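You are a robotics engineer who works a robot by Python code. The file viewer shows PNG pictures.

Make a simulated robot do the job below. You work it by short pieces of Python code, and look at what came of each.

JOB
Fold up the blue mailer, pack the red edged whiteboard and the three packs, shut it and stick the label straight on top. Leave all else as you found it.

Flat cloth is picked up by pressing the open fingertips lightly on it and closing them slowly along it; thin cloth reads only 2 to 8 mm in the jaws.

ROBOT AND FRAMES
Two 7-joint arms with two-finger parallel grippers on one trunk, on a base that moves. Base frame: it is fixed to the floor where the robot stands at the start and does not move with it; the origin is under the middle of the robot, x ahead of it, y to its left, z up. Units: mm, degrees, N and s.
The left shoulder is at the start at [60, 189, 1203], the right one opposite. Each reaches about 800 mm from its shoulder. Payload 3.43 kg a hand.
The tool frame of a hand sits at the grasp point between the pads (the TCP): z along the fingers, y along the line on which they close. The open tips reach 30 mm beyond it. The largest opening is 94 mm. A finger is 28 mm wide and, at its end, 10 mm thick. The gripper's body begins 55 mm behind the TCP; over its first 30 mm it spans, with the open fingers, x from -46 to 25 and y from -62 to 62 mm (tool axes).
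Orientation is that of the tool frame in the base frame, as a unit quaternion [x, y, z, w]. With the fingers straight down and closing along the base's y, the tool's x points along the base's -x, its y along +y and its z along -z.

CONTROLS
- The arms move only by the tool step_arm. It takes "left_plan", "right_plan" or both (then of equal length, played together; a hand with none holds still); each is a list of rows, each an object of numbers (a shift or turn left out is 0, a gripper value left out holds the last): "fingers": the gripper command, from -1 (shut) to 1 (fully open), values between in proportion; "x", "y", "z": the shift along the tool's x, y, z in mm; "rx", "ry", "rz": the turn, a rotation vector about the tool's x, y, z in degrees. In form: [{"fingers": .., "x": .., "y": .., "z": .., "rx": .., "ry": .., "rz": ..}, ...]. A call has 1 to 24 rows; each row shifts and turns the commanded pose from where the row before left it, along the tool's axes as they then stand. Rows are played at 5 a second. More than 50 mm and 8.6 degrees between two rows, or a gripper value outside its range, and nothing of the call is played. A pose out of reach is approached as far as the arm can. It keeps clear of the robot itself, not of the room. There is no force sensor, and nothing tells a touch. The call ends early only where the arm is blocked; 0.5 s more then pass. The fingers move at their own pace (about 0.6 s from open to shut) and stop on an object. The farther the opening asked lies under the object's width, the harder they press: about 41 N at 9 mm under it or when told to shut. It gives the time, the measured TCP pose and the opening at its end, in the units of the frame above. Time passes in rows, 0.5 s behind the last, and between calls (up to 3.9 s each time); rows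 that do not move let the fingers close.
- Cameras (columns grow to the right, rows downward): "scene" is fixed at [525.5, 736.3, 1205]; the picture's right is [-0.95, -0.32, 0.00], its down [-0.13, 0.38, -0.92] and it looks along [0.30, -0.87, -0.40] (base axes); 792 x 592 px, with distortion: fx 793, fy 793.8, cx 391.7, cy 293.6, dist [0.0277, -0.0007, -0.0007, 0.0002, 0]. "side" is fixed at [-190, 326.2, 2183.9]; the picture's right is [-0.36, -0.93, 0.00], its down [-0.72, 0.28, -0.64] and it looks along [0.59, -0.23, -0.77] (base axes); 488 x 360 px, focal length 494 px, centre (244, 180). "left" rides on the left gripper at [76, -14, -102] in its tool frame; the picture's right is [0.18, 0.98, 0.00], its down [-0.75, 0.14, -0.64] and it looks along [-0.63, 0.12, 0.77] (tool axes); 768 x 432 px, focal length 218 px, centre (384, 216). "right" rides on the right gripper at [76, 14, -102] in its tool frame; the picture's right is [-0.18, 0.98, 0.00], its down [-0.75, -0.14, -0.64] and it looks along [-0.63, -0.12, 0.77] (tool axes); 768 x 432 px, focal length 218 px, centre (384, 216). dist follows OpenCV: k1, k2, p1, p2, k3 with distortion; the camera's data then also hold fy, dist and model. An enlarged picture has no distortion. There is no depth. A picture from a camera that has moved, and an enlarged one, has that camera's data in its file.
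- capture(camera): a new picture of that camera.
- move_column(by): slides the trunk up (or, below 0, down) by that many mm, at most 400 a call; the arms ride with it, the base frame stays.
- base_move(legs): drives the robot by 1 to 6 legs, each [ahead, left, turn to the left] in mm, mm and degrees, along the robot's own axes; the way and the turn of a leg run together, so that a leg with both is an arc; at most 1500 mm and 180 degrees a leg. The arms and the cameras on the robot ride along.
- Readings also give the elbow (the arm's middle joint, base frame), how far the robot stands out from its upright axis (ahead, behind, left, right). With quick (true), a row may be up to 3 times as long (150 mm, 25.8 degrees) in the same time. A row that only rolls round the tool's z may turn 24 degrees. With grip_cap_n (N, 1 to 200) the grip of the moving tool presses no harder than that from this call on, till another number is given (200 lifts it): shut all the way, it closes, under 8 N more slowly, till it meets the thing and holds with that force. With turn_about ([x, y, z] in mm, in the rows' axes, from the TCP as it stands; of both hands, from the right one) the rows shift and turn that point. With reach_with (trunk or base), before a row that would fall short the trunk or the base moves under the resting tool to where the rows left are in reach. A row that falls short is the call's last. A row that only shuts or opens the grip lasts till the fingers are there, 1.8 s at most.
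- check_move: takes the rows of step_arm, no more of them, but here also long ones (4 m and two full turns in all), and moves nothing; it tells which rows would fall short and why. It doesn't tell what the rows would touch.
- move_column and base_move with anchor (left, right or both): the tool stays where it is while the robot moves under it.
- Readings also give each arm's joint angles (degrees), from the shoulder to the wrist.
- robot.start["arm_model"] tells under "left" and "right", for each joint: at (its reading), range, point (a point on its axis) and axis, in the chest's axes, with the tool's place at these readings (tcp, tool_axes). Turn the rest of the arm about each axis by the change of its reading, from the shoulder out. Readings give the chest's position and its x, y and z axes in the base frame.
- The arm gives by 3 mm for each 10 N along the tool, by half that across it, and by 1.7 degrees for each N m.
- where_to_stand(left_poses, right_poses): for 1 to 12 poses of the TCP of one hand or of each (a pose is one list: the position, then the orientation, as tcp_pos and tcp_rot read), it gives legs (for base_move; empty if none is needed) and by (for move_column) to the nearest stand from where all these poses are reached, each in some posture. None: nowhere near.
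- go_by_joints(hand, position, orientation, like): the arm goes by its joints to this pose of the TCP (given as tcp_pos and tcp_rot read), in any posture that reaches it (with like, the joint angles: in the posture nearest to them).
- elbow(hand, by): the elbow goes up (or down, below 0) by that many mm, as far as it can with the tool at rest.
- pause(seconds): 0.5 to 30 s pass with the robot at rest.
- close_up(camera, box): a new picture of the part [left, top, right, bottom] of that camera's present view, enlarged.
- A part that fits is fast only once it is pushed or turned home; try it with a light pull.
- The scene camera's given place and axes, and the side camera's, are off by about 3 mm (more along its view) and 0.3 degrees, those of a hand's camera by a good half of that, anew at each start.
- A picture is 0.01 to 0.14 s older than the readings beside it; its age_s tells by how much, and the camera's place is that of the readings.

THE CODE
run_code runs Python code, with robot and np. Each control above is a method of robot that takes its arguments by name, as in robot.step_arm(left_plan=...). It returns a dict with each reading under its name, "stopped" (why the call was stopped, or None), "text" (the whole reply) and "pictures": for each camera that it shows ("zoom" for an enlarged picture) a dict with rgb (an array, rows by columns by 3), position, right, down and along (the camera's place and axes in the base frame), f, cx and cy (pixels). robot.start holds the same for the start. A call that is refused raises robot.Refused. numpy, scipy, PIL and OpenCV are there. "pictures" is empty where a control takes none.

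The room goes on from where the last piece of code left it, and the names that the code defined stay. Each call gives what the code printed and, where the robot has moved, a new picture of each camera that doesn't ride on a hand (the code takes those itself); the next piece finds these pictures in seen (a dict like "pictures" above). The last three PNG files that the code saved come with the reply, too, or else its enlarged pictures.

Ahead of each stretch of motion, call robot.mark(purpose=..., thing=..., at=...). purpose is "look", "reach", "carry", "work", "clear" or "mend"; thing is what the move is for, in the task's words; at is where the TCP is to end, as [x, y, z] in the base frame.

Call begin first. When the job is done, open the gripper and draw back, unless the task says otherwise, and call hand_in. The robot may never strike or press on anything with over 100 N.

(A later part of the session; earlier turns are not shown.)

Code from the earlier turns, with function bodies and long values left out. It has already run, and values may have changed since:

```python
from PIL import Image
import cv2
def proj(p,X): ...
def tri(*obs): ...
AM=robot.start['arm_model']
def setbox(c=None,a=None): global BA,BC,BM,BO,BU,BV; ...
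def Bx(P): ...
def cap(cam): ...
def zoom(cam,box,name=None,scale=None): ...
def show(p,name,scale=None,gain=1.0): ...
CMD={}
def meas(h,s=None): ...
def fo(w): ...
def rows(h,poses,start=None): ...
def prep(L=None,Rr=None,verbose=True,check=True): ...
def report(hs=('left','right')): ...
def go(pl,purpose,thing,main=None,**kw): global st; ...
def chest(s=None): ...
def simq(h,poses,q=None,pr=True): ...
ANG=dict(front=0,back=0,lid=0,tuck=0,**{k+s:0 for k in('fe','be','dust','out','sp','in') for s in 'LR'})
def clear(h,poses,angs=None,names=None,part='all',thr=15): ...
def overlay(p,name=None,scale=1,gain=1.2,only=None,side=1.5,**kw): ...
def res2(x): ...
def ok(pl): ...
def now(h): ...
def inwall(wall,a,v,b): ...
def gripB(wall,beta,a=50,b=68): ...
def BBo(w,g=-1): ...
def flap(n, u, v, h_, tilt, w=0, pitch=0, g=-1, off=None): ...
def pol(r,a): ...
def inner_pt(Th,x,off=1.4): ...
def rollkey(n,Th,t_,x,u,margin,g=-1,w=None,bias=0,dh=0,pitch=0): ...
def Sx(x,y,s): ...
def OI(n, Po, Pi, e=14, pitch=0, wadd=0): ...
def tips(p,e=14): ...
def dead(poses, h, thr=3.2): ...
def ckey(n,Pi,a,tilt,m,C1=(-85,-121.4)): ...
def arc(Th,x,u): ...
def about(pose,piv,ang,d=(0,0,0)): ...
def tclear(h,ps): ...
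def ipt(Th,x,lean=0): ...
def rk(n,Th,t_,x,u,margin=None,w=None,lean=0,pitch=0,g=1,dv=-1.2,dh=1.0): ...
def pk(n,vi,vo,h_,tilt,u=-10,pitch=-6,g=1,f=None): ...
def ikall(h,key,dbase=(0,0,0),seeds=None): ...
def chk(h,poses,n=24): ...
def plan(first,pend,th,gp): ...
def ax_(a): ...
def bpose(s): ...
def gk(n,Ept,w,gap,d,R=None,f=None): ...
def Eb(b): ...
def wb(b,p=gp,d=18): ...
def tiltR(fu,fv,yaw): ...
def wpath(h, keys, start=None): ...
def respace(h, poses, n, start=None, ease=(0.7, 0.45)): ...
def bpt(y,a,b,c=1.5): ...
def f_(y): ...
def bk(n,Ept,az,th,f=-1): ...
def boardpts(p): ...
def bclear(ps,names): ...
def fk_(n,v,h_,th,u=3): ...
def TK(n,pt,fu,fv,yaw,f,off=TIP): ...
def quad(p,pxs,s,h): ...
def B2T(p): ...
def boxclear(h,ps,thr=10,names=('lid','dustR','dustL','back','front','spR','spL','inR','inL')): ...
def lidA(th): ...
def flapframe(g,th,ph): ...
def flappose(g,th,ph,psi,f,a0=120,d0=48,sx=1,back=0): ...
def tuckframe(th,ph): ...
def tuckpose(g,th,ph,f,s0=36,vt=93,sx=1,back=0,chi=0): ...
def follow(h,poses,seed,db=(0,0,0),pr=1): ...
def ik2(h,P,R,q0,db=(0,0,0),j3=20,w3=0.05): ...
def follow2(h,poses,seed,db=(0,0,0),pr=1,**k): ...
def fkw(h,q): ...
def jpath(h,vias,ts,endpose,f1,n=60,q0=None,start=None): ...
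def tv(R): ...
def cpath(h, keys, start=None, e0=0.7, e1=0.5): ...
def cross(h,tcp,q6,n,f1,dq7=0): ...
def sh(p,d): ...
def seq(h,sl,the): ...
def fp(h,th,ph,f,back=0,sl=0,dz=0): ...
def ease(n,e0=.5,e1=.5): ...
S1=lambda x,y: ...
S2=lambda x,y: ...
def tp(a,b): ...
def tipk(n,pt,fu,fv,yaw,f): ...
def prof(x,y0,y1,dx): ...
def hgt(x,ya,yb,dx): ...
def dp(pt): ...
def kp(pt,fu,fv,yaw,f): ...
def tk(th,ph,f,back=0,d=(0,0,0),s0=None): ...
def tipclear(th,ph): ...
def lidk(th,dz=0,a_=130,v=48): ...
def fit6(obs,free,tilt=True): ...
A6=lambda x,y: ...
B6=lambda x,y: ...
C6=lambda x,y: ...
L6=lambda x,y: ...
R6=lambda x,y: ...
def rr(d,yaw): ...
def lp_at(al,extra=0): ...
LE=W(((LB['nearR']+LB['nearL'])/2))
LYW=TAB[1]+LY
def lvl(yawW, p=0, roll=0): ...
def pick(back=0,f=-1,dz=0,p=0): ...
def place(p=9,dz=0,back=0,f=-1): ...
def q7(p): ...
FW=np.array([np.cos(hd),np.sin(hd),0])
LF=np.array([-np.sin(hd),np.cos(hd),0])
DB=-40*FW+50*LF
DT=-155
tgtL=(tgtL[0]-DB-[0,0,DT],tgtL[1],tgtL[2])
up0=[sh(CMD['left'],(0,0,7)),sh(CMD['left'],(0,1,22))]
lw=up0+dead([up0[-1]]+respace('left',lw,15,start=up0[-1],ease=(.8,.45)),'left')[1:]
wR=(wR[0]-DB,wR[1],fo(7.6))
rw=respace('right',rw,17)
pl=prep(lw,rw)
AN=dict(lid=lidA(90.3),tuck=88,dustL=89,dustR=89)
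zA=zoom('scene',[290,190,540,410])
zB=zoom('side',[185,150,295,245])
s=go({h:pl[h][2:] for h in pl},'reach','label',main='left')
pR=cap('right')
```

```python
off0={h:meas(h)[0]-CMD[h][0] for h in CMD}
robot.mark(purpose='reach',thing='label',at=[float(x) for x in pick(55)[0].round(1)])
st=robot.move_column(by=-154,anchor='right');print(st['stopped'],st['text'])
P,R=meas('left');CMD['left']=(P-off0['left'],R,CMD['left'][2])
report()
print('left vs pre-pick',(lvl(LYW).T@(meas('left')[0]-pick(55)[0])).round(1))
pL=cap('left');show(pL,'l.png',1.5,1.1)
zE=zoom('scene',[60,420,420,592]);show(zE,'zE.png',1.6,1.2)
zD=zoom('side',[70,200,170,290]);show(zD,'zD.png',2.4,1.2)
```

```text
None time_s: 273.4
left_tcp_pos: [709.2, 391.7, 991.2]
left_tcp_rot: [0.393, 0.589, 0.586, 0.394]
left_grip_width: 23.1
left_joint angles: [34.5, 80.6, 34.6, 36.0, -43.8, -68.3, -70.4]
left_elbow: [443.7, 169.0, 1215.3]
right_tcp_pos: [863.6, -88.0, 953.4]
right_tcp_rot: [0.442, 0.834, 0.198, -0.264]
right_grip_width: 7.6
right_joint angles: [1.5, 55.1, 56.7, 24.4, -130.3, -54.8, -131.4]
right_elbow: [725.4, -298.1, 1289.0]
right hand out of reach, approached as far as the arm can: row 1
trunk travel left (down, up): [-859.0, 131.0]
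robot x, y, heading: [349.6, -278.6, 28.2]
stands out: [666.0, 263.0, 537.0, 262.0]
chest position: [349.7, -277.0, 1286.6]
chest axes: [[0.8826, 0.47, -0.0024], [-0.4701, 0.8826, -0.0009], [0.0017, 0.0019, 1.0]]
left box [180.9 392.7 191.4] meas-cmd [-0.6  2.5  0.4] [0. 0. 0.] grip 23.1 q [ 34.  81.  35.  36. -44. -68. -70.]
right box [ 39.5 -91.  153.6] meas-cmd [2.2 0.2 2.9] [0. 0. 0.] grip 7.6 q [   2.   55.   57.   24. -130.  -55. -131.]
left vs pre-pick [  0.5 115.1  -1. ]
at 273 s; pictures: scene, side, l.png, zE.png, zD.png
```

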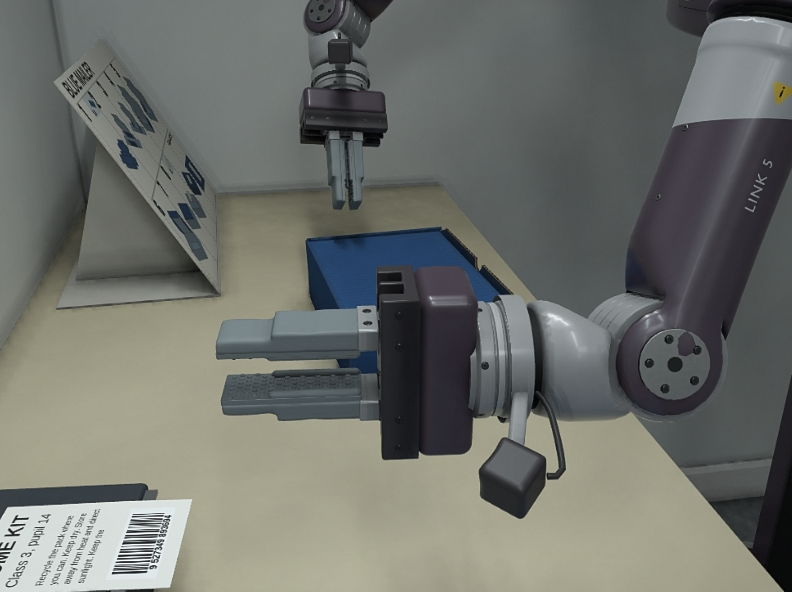

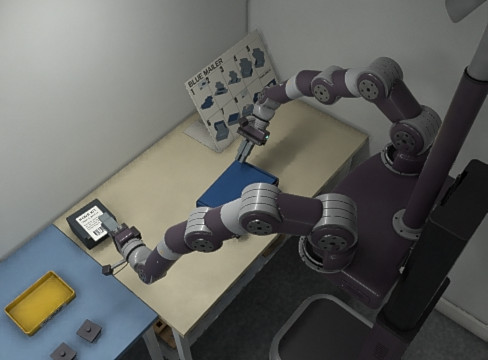

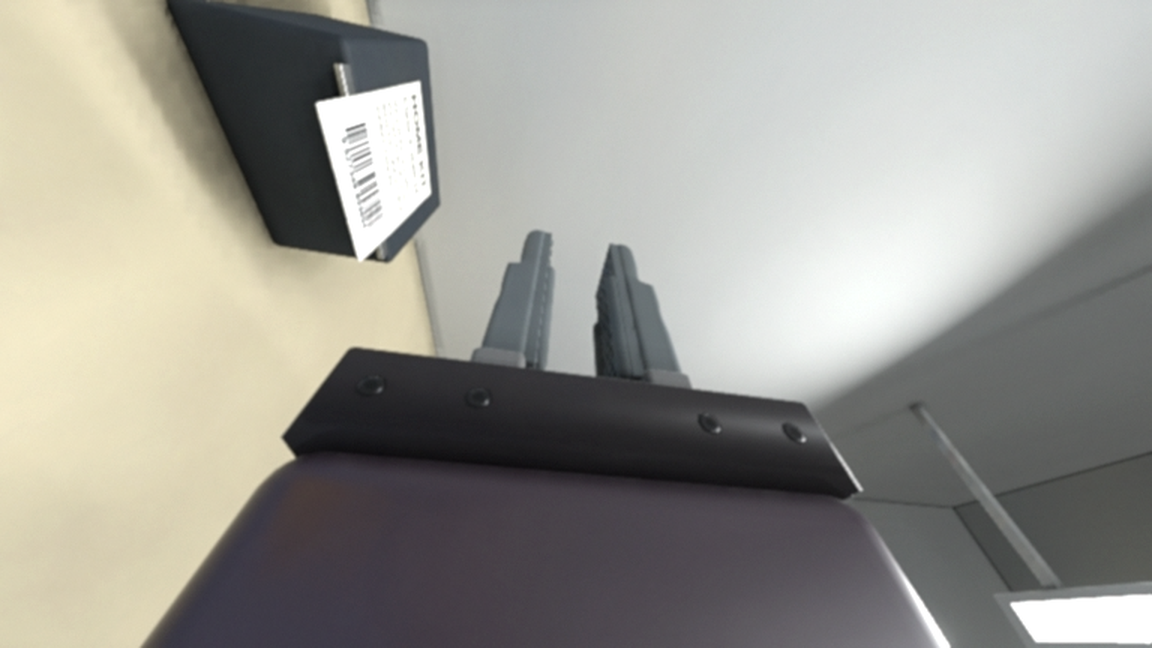

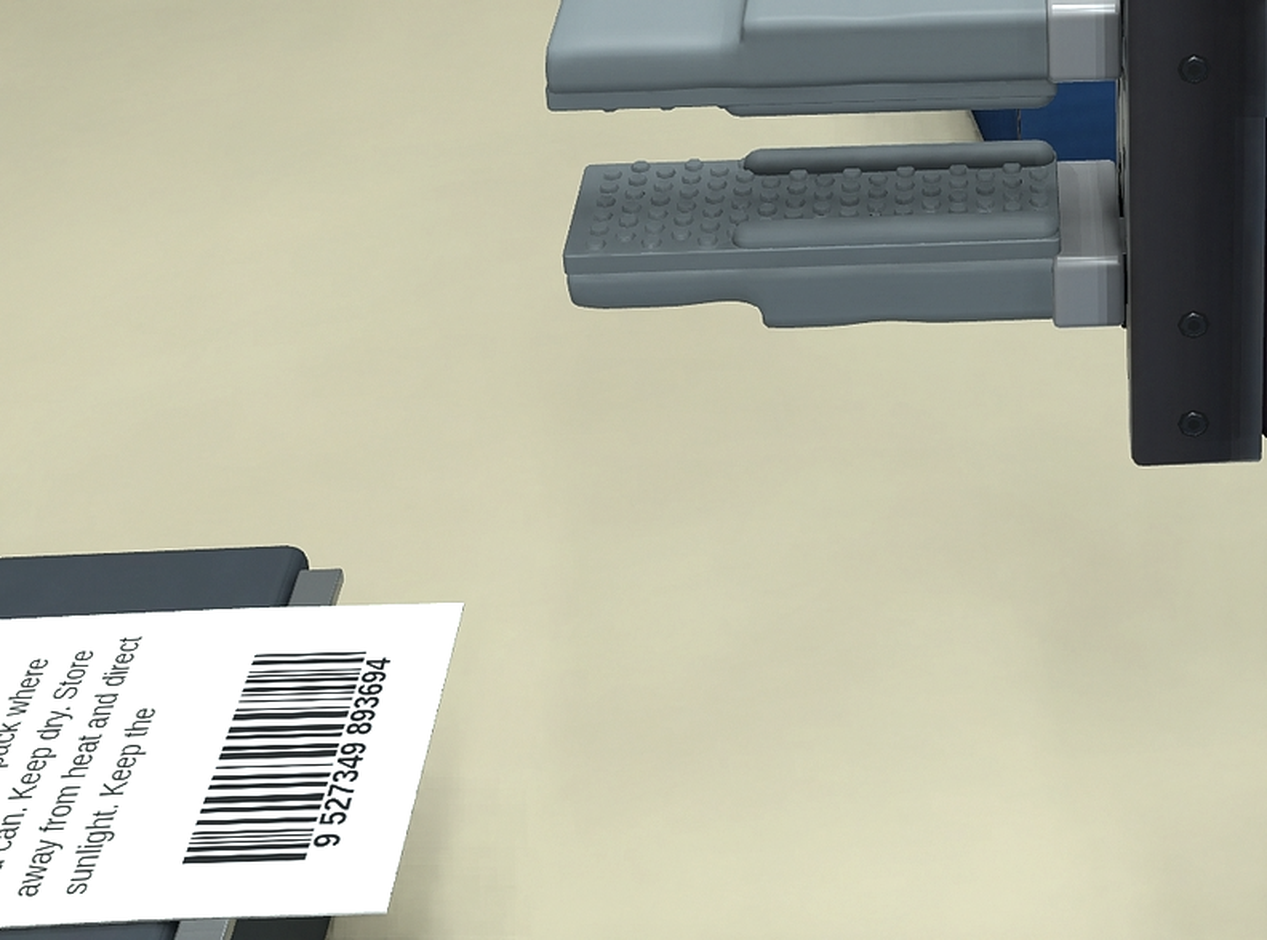

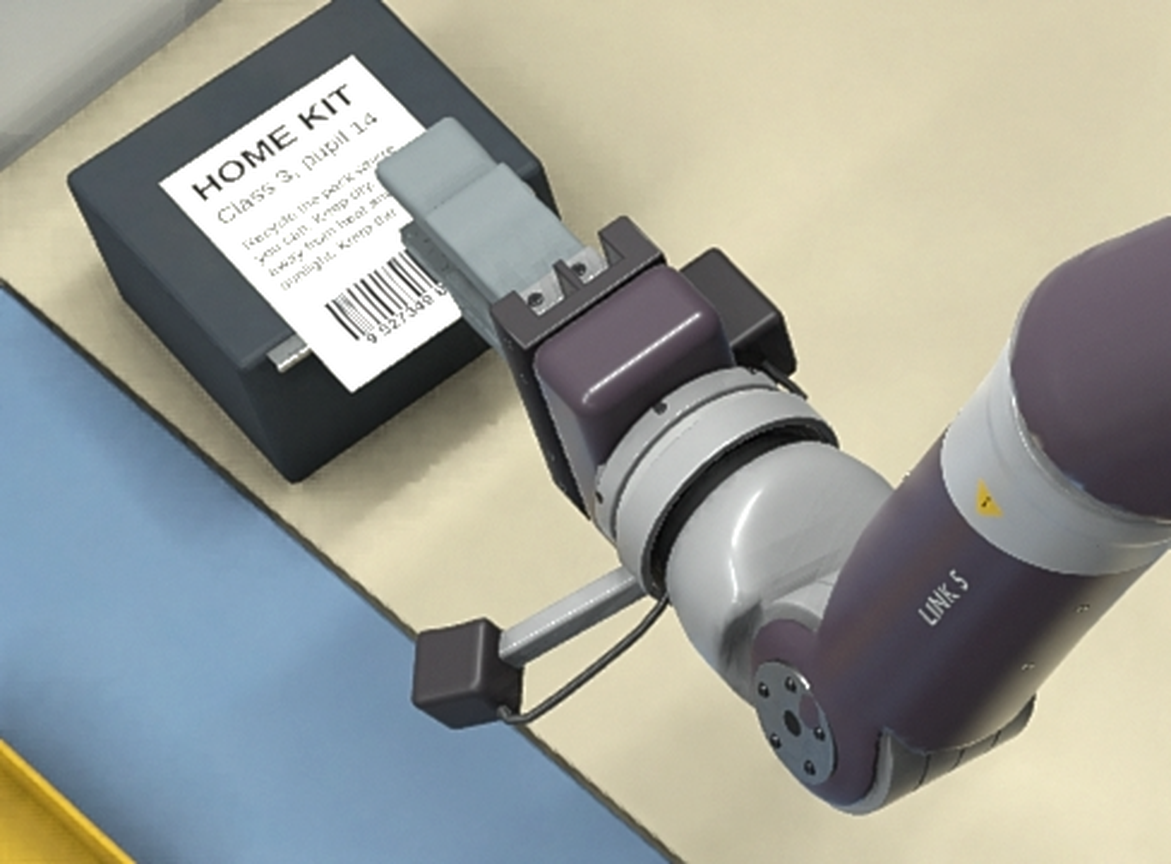

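```python
print(np.array(AM['right']['axis']).round(2))
for d in (20,60,115):
    print(d,robot.check_move(right_plan=rows('right',[sh(CMD['right'],(0,0,d))]))['text'])
print(np.array(simq('right',[sh(CMD['right'],(0,0,d)) for d in (0,20,40,60,80,100,115)],pr=False)).round(0))
print(robot.check_move(left_plan=rows('left',[sh(CMD['left'],(0,0,-d)) for d in (20,40,60,80,100)]))['text'])
```

```text
[[ 0.    0.   -1.  ]
 [-0.14  0.99 -0.  ]
 [-0.14  0.99 -0.  ]
 [-0.14  0.99 -0.  ]
 [ 0.15  0.02 -0.99]
 [-0.14  0.99 -0.  ]
 [ 0.    0.   -1.  ]]
20 every row is in reach
60 every row is in reach
115 every row is in reach
[[   2.   56.   57.   24. -130.  -55. -132.]
 [   2.   51.   58.   26. -131.  -55. -131.]
 [   2.   47.   59.   28. -131.  -56. -130.]
 [   2.   43.   60.   30. -132.  -57. -129.]
 [   2.   40.   61.   31. -133.  -58. -127.]
 [   2.   36.   61.   33. -133.  -59. -126.]
 [   2.   34.   61.   34. -134.  -60. -125.]]
left hand would fall short: row 5 (row 5: the arm would meet the robot's body; short by 12.0 mm and 0.0 degrees; the last pose is in reach with the trunk moved by -100.0 mm; with reach_with the robot looks for a place from which the rows are in reach)
at 273 s; pictures: scene, side
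```

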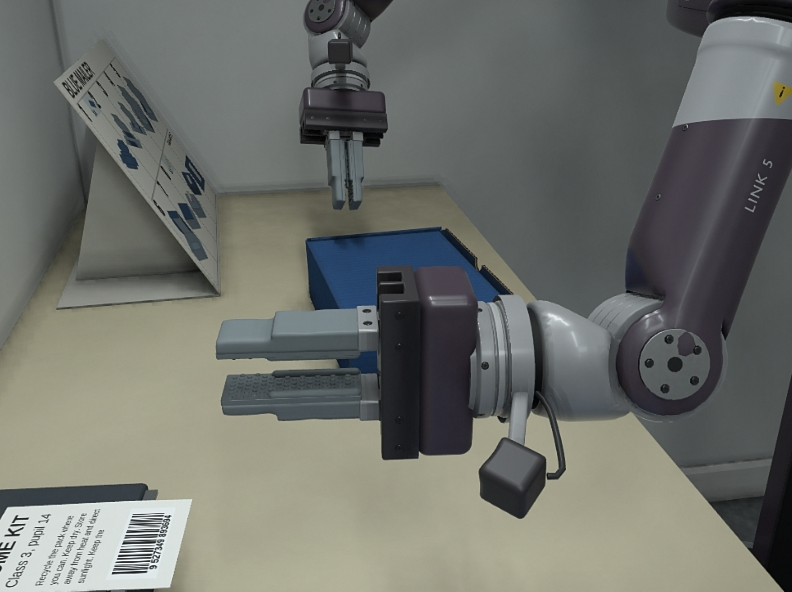

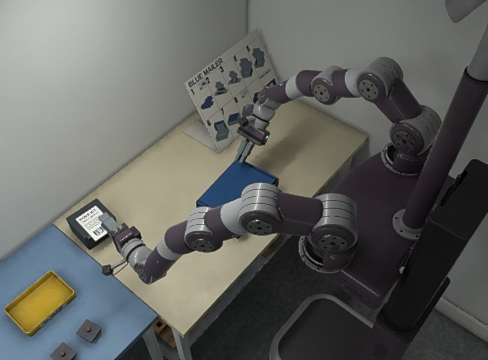

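```python
off0={h:meas(h)[0]-CMD[h][0] for h in CMD}
robot.mark(purpose='reach',thing='label',at=[float(x) for x in pick(55)[0].round(1)])
st=robot.move_column(by=-112,anchor='right');print(st['stopped'],[l for l in st['text'].split('\n') if 'reach' in l or 'chest pos' in l])
P,R=meas('left');CMD['left']=(P-off0['left'],R,CMD['left'][2])
report()
print('left vs pre-pick',(lvl(LYW).T@(meas('left')[0]-pick(55)[0])).round(1))
```

```text
None ['right hand out of reach, approached as far as the arm can: row 1', 'chest position: [350.0, -277.1, 1249.9]']
left box [182.4 393.  140.6] meas-cmd [-0.6  2.5  0.4] [0. 0. 0.] grip 23.1 q [ 34.  85.  31.  35. -44. -68. -70.]
right box [ 40.4 -90.8 155.1] meas-cmd [3.1 0.4 4.4] [0. 0. 0.] grip 7.6 q [   2.   47.   60.   26. -132.  -56. -129.]
left vs pre-pick [ 1.1 64.3  0.4]
at 276 s; pictures: scene, side
```

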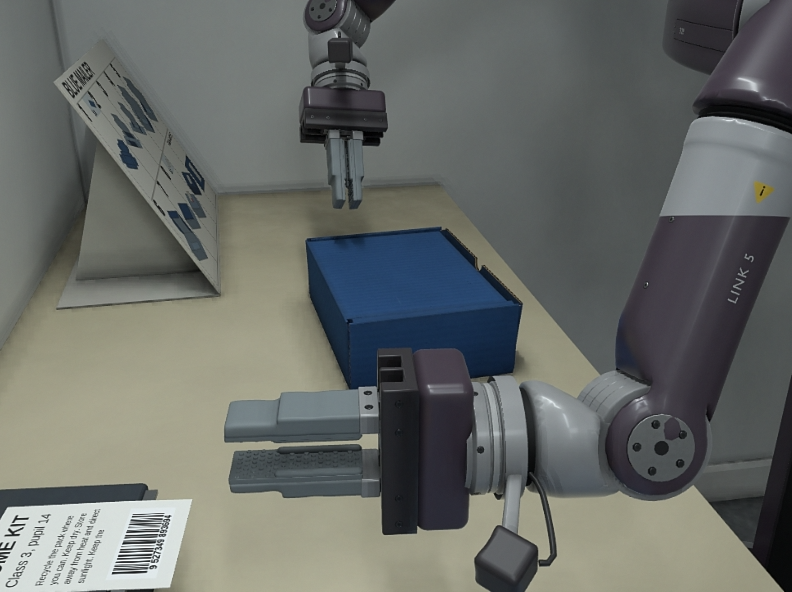

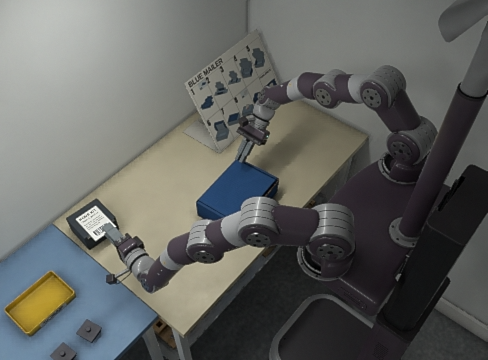

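```python
for T in (0,-15,-30):
    m=lambda p:(p[0]-[0,0,T],p[1],p[2])
    L=[m(pick(50,dz=30)),m(pick(35)),m(pick()),m(pick(-4,dz=-4)),m(pick(20,dz=30)),m(sh(place(dz=50),(60,180,0))),m(place(dz=30)),m(place()),m(place(back=30)),m(place(back=30,dz=20))]
    print(T,robot.check_move(left_plan=rows('left',L))['text'][:260])
    print(np.array(simq('left',L,pr=False))[[2,7]].round(0))
print(tips((*meas('right'),CMD['right'][2]),14))
```

```text
0 left hand would fall short: row 2, 3, 4 (row 2: the arm would meet the robot's body; short by 4.0 mm and 0.0 degrees; another posture of the arm reaches the last pose; with reach_with the robot looks for a place from which the rows are in reach)
[[  29.  127.  -12.   20.  -45.  -51.  -60.]
 [ -54.  154.  -23.    3.   76.  -87. -135.]]
-15 left hand would fall short: row 3, 4 (row 3: the arm is stretched; short by 24.0 mm and 0.0 degrees; another posture of the arm reaches the last pose; with reach_with the robot looks for a place from which the rows are in reach)
[[  30.  126.  -12.   20.  -46.  -51.  -59.]
 [ -55.  154.  -25.    3.   77.  -88. -137.]]
-30 left hand would fall short: row 3, 4 (row 3: the arm is stretched; short by 9.0 mm and 0.0 degrees; another posture of the arm reaches the last pose; with reach_with the robot looks for a place from which the rows are in reach)
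[[  30.  125.  -12.   20.  -46.  -52.  -58.]
 [ -54.  154.  -25.    3.   75.  -89. -137.]]
(array([ 40. , -83.2, 122.7]), array([ 47.5, -83.5, 123.4]), 7.6)
at 276 s; pictures: scene, side
```

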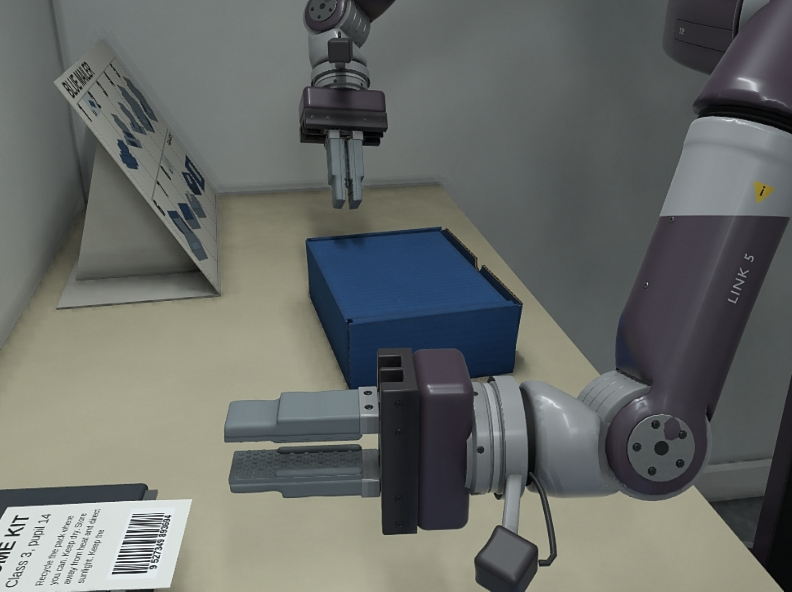

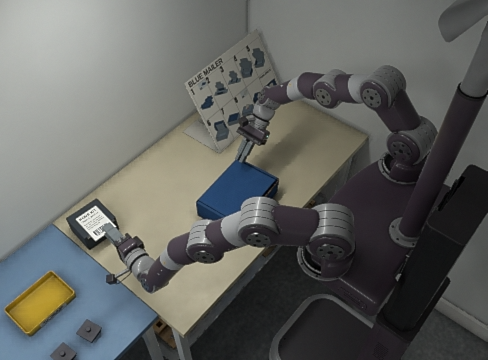

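```python
T=-64;m=lambda p:(p[0]-[0,0,T],p[1],p[2])
L=[m(pick(35)),m(pick()),m(pick(-4,dz=-4)),m(pick(20,dz=30)),m(sh(place(dz=50),(60,180,0))),m(place(dz=30)),m(place()),m(place(back=30)),m(place(back=30,dz=20))]
t_=robot.check_move(left_plan=rows('left',L))['text'];print(t_)
if 'every row' in t_:
    s=go(prep(None,[sh(CMD['right'],(0,0,d)) for d in (14,32,43)],verbose=False),'clear','mailer lid')
    off0={h:meas(h)[0]-CMD[h][0] for h in CMD}
    print('right lowest',tips((*meas('right'),CMD['right'][2]),14))
    if not s and tips((*meas('right'),CMD['right'][2]),14)[0][2]>155:
        robot.mark(purpose='reach',thing='label',at=[float(x) for x in pick(55)[0].round(1)])
        st=robot.move_column(by=-64);print(st['stopped'],[l for l in st['text'].split('\n') if 'reach' in l or 'chest pos' in l])
        for h in CMD: P,R=meas(h);CMD[h]=(P-off0[h],R,CMD[h][2])
        report()
print('left vs pre-pick',(lvl(LYW).T@(meas('left')[0]-pick(55)[0])).round(1))
pL=cap('left');show(pL,'l.png',1.5,1.1)
zE=zoom('scene',[60,420,420,592]);show(zE,'zE.png',1.6,1.2)
zD=zoom('side',[70,200,170,290]);show(zD,'zD.png',2.4,1.2)
```

```text
every row is in reach
left box [182.4 392.8 140.6] meas-cmd [-0.6  2.4  0.4] [0. 0. 0.] grip 23.1 q [ 34.  85.  31.  35. -44. -68. -70.]
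right box [ 39.2 -90.4 198.3] meas-cmd [1.9 0.8 4.6] [-0.2 -0.1 -0.1] grip 7.6 q [   2.   39.   62.   30. -133.  -58. -127.]
right lowest (array([ 38.8, -83. , 165.8]), array([ 46.4, -83.3, 166.6]), 7.6)
None ['chest position: [350.4, -276.9, 1187.6]']
left box [181.1 393.6  77.2] meas-cmd [-0.6  2.4  0.4] [0. 0. 0.] grip 23.1 q [ 34.  86.  29.  36. -44. -68. -70.]
right box [ 38.5 -91.8 133.4] meas-cmd [1.9 0.8 4.6] [0. 0. 0.] grip 7.6 q [   2.   39.   63.   29. -133.  -58. -127.]
left vs pre-pick [ 1.4  0.9 -0.9]
at 279 s; pictures: scene, side, l.png, zE.png, zD.png
```

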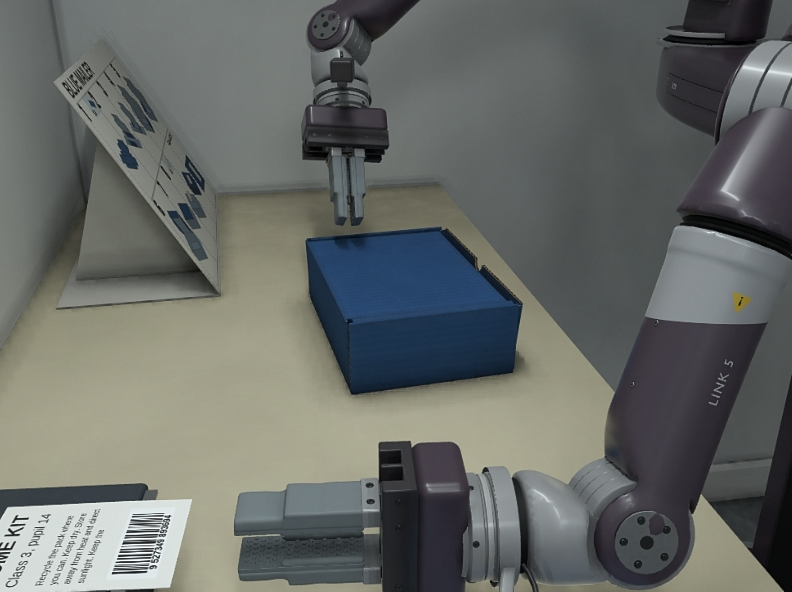

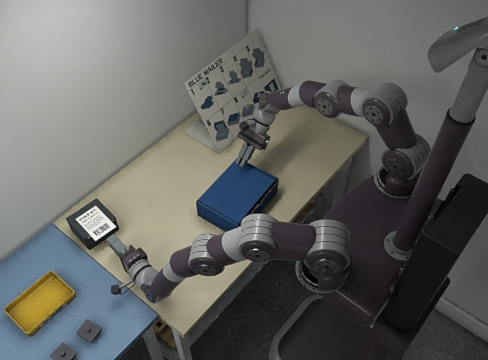

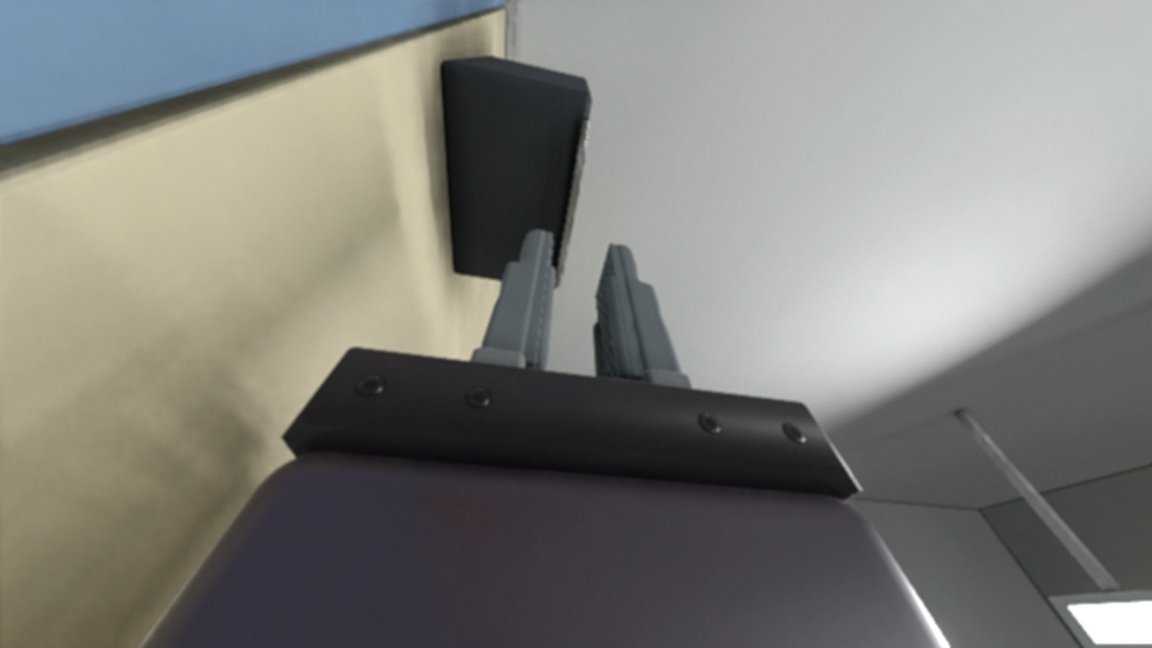

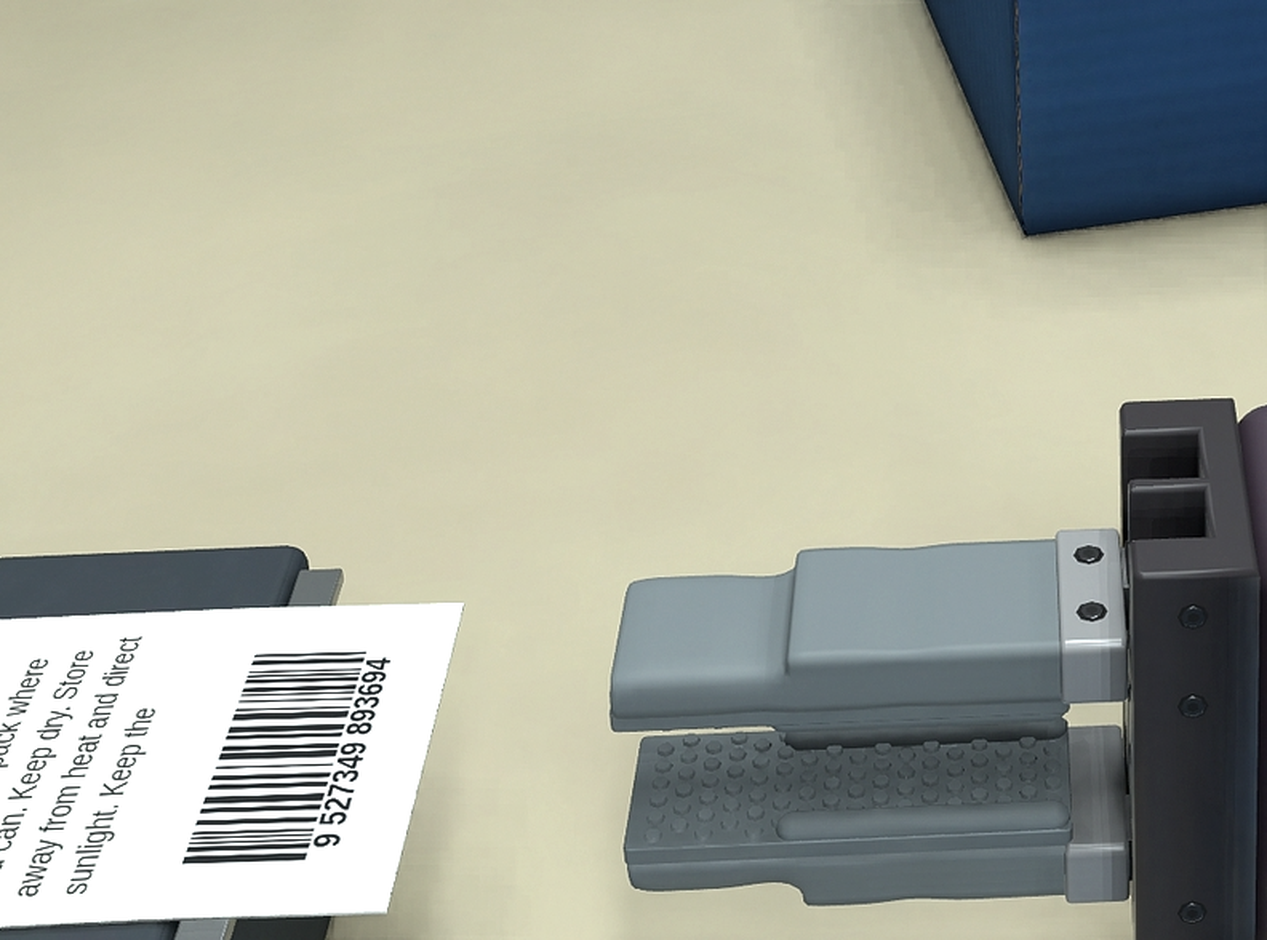

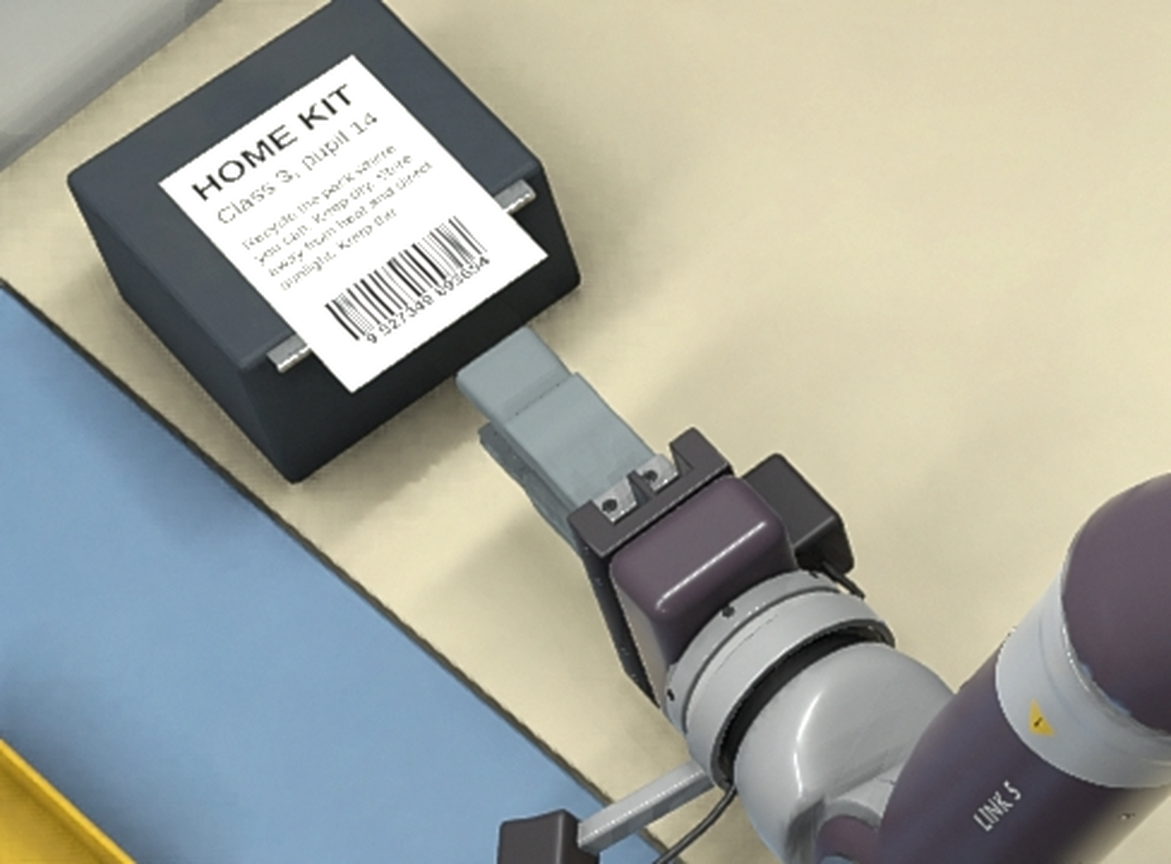

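```python
Rl=lvl(LYW)
X,e=tri((zD,*Sx(480,428,2.4)),(zE,*Sx(625,848,1.6)));print('lower pad tip-left corner rel label edge centre (left,up,ahead)',(Rl.T@(X-LE)).round(1),e)
P,R=meas('left');w=st['left_grip_width']
for nm,l in (('lower TL',(14,-w/2,30)),('lower TR',(-14,-w/2,30)),('upper TL',(14,w/2,30))):
    Xp=P+R@np.array(l,float);print(nm,(Rl.T@(Xp-LE)).round(1),'scene px',((proj(zE,Xp)+.5)*1.6).round(0),'side px',((proj(zD,Xp)+.5)*2.4).round(0))
zl=zoom('left',[340,60,440,210]);im=cv2.resize(np.clip(np.asarray(zl['rgb'])*1.2,0,255).astype('uint8'),None,fx=2,fy=2,interpolation=cv2.INTER_CUBIC)
for a_ in (-37.8,37.8):
    for b_ in (0,114.8):
        q=(proj(zl,LE+Rl@[a_,0,b_])+.5)*2;cv2.circle(im,(int(q[0]),int(q[1])),5,(255,0,0),1)
Image.fromarray(im).save('zl.png')
```

```text
lower pad tip-left corner rel label edge centre (left,up,ahead) [ 14.  -10.9 -33.5] [0.8, 0.8]
lower TL [ 15.3 -10.8 -33.4] scene px [621. 850.] side px [478. 433.]
lower TR [-12.7 -10.6 -33.5] scene px [640. 735.] side px [550. 382.]
upper TL [ 15.4  12.3 -33.4] scene px [609. 741.] side px [462. 395.]
at 279 s; pictures: zl.png
```

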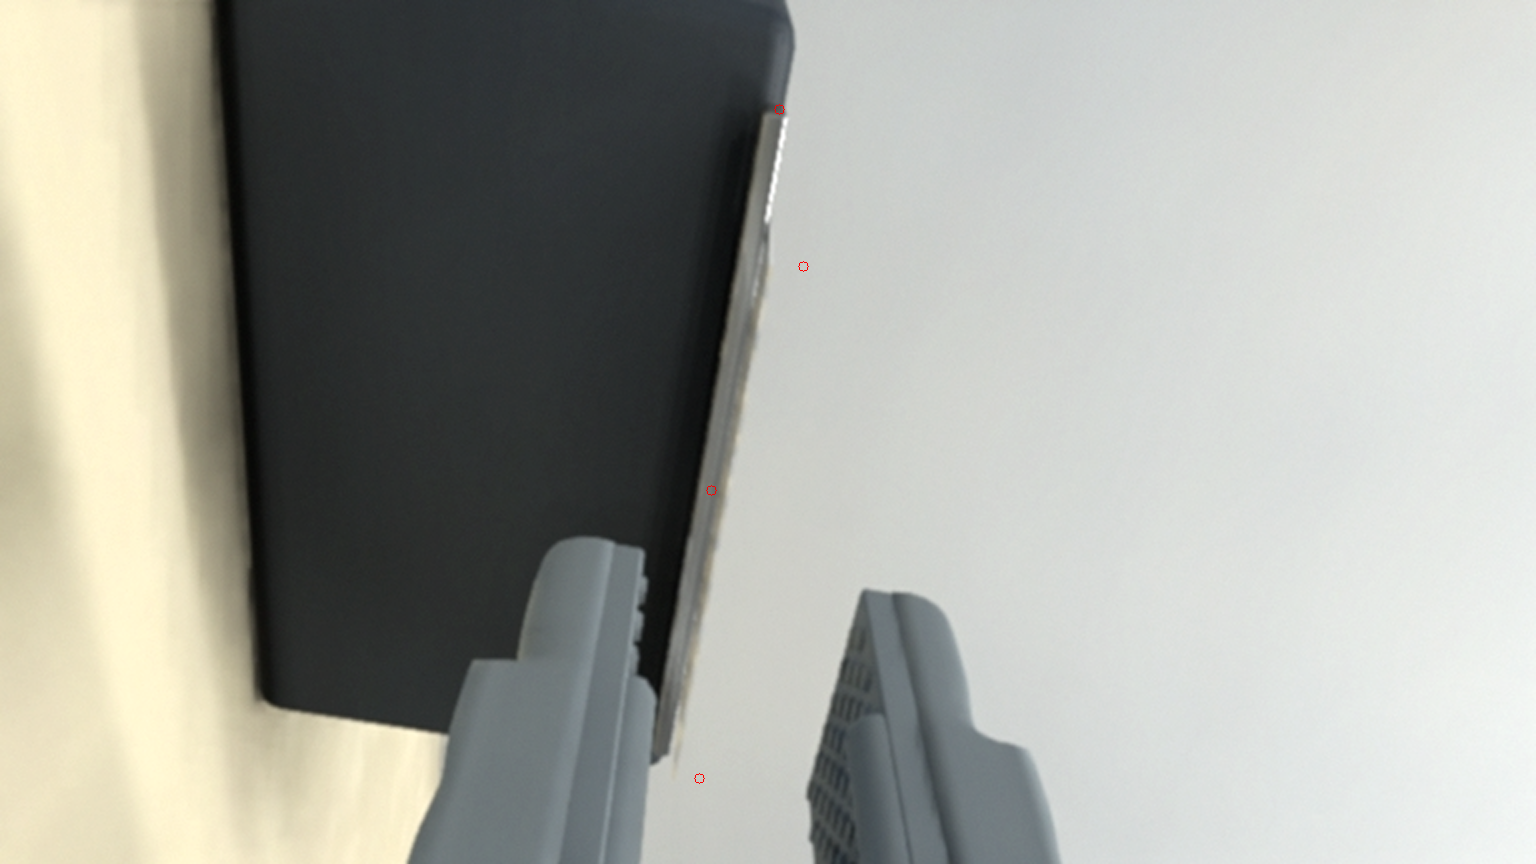

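```python
show(zoom('scene',[60,420,420,592]),'a.png')
show(cap('left'),'b.png',1.6)
show(cap('scene'),'c.png',1.3)
```

```text
at 279 s; pictures: a.png, b.png, c.png
```

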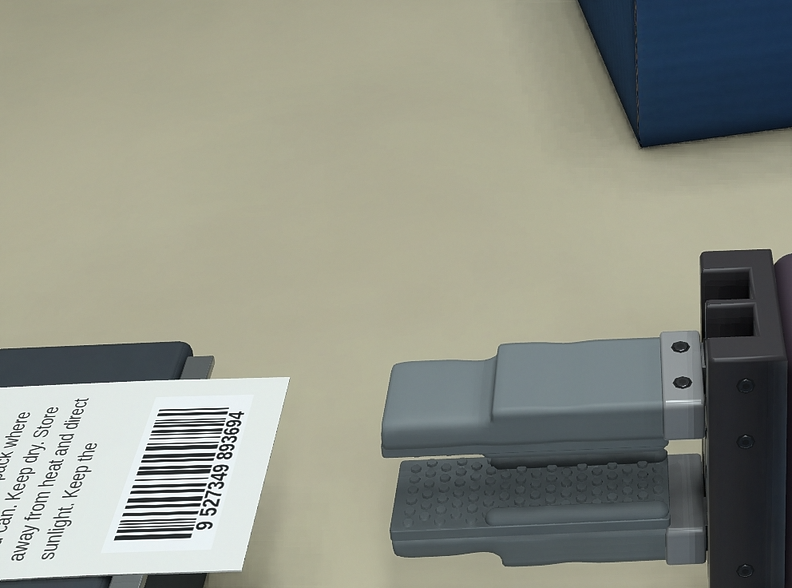

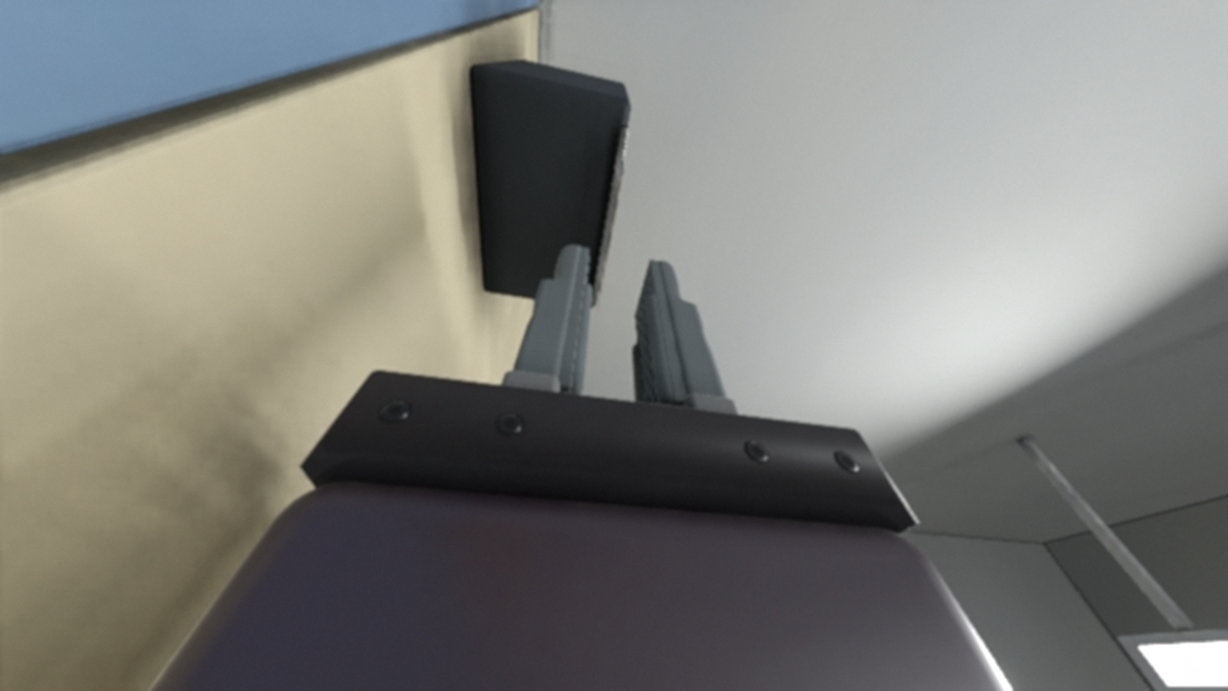

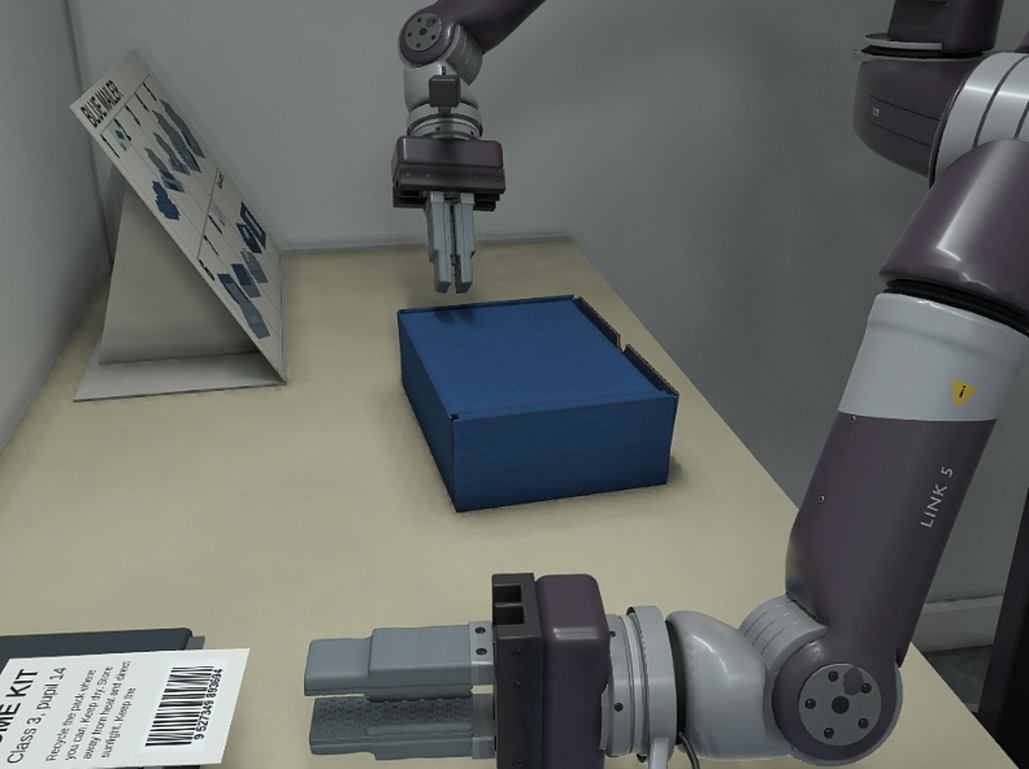

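```python
P,R,f=CMD['left'];d=lvl(LYW)[:,2]
tgt=P+d*54.5+np.array([0,0,-1.6])
Lp=[(P+(tgt-P)*s,R,f) for s in (0.22,0.56,0.86,1.0)]
pl=prep(Lp)
if ok(pl): go(pl,'reach','label')
show(zoom('scene',[60,420,420,592]),'a.png')
pL=cap('left');show(zoom('left',[280,60,480,260]),'b.png')
show(zoom('side',[70,200,170,290]),'c.png')
```

```text
rows 4 hand gap min 429 at 1
left max step 18.5 mm 0.0 deg lowest body h 25
every row is in reach
left box [232.1 380.4  74.9] meas-cmd [-3.   0.1 -0.3] [ 0.1  0.  -0.1] grip 23.1 q [ 30. 102.  13.  24. -44. -58. -63.]
right box [ 38.7 -91.8 133.1] meas-cmd [2.1 0.7 4.3] [ 0.  -0.1 -0.3] grip 7.6 q [   2.   39.   63.   29. -133.  -58. -127.]
at 280 s; pictures: scene, side, a.png, b.png, c.png
```

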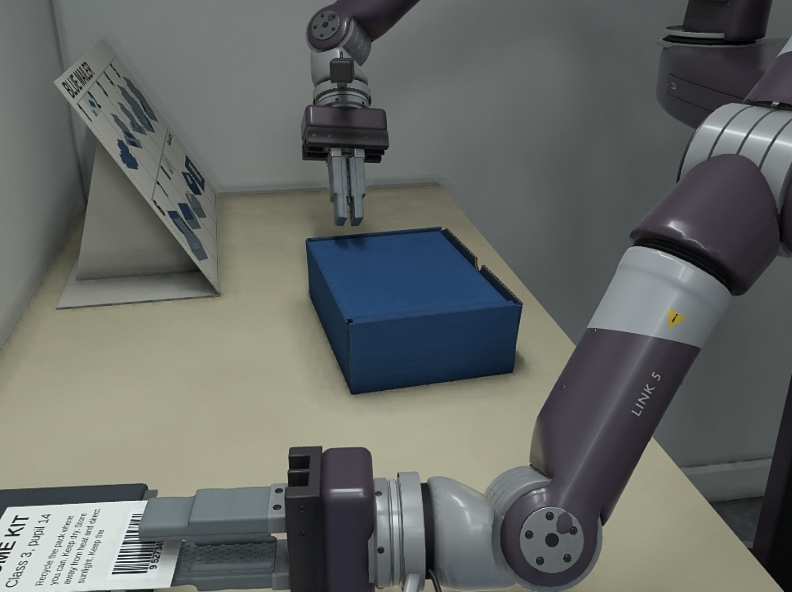

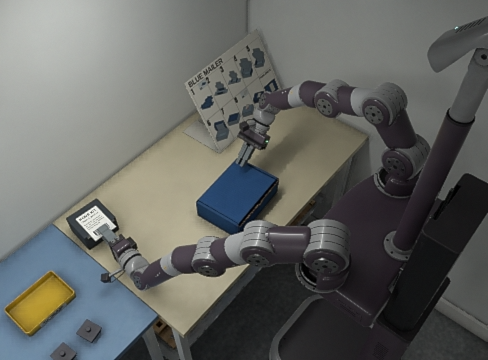

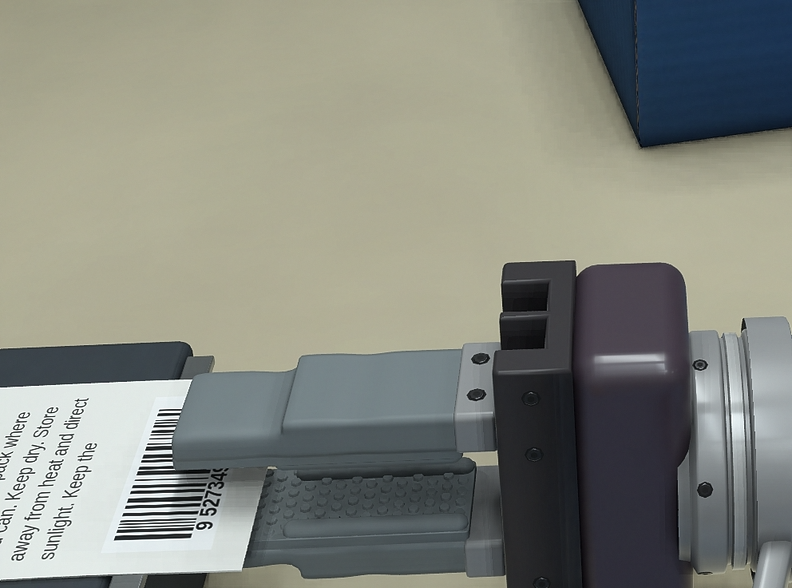

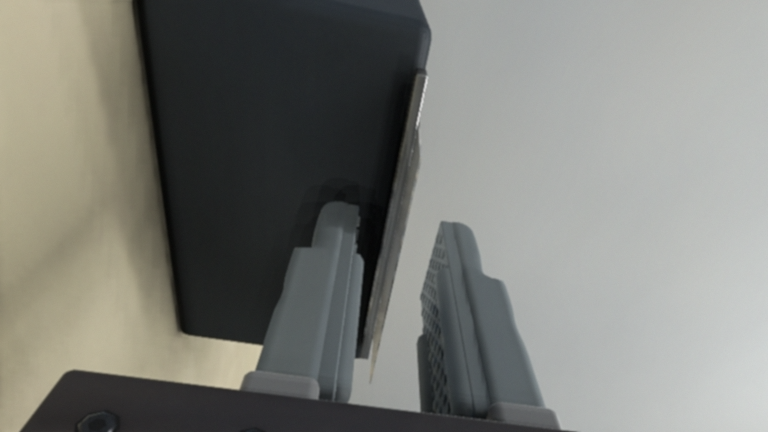

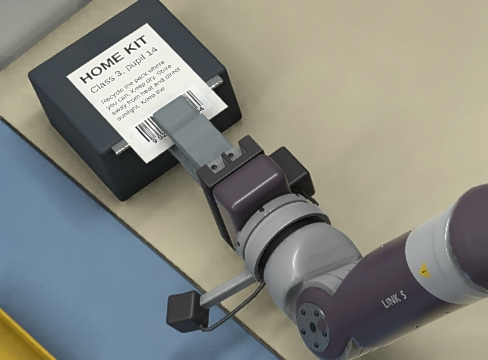

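```python
Pm,Rm=meas('left')
print('meas rel pick', (lvl(LYW).T@(Pm-pick()[0])).round(1))
Pn,Rn=now('left');print((Pn-Pm).round(2))
z=zoom('left',[330,100,450,260])
im=np.asarray(z['rgb']).astype('uint8').copy();s=2
im=cv2.resize(np.clip(im*1.5,0,255).astype('uint8'),None,fx=s,fy=s,interpolation=cv2.INTER_CUBIC)
def dr(Xs,col):
    q=(proj(z,np.array(Xs))+.5)*s-.5
    for a in q: cv2.circle(im,tuple(int(round(x)) for x in a),3,col,-1)
    return q
Rl=lvl(LYW)
print(dr([LE+Rl[:,0]*37.85,LE-Rl[:,0]*37.85,LE+Rl[:,0]*37.85+Rl[:,2]*25],(255,0,0)))
w=23.1
print(dr([Pm+Rm@np.array([x,y,30]) for x in(-14,14) for y in(-w/2,w/2)],(0,255,0)))
print(dr([Pm+Rm@np.array([x,0,zz]) for x,zz in((37.85,9),(-37.85,9),(37.85,34))],(0,0,255)))
show(im,'a.png')
```

```text
meas rel pick [-1.3 -1.4 -3.3]
[-0.25  0.8  -0.91]
[[830.42439616 181.3467617 ]
 [698.49209966 742.33811145]
 [816.64706372  99.92447118]]
[[632.99949294 510.06825926]
 [802.99171495 535.21599949]
 [662.37740637 315.83286586]
 [853.06507709 347.82857573]]
[[811.76319273 198.89313799]
 [686.9280069  758.63923307]
 [799.89078771 115.2746336 ]]
at 280 s; pictures: a.png
```

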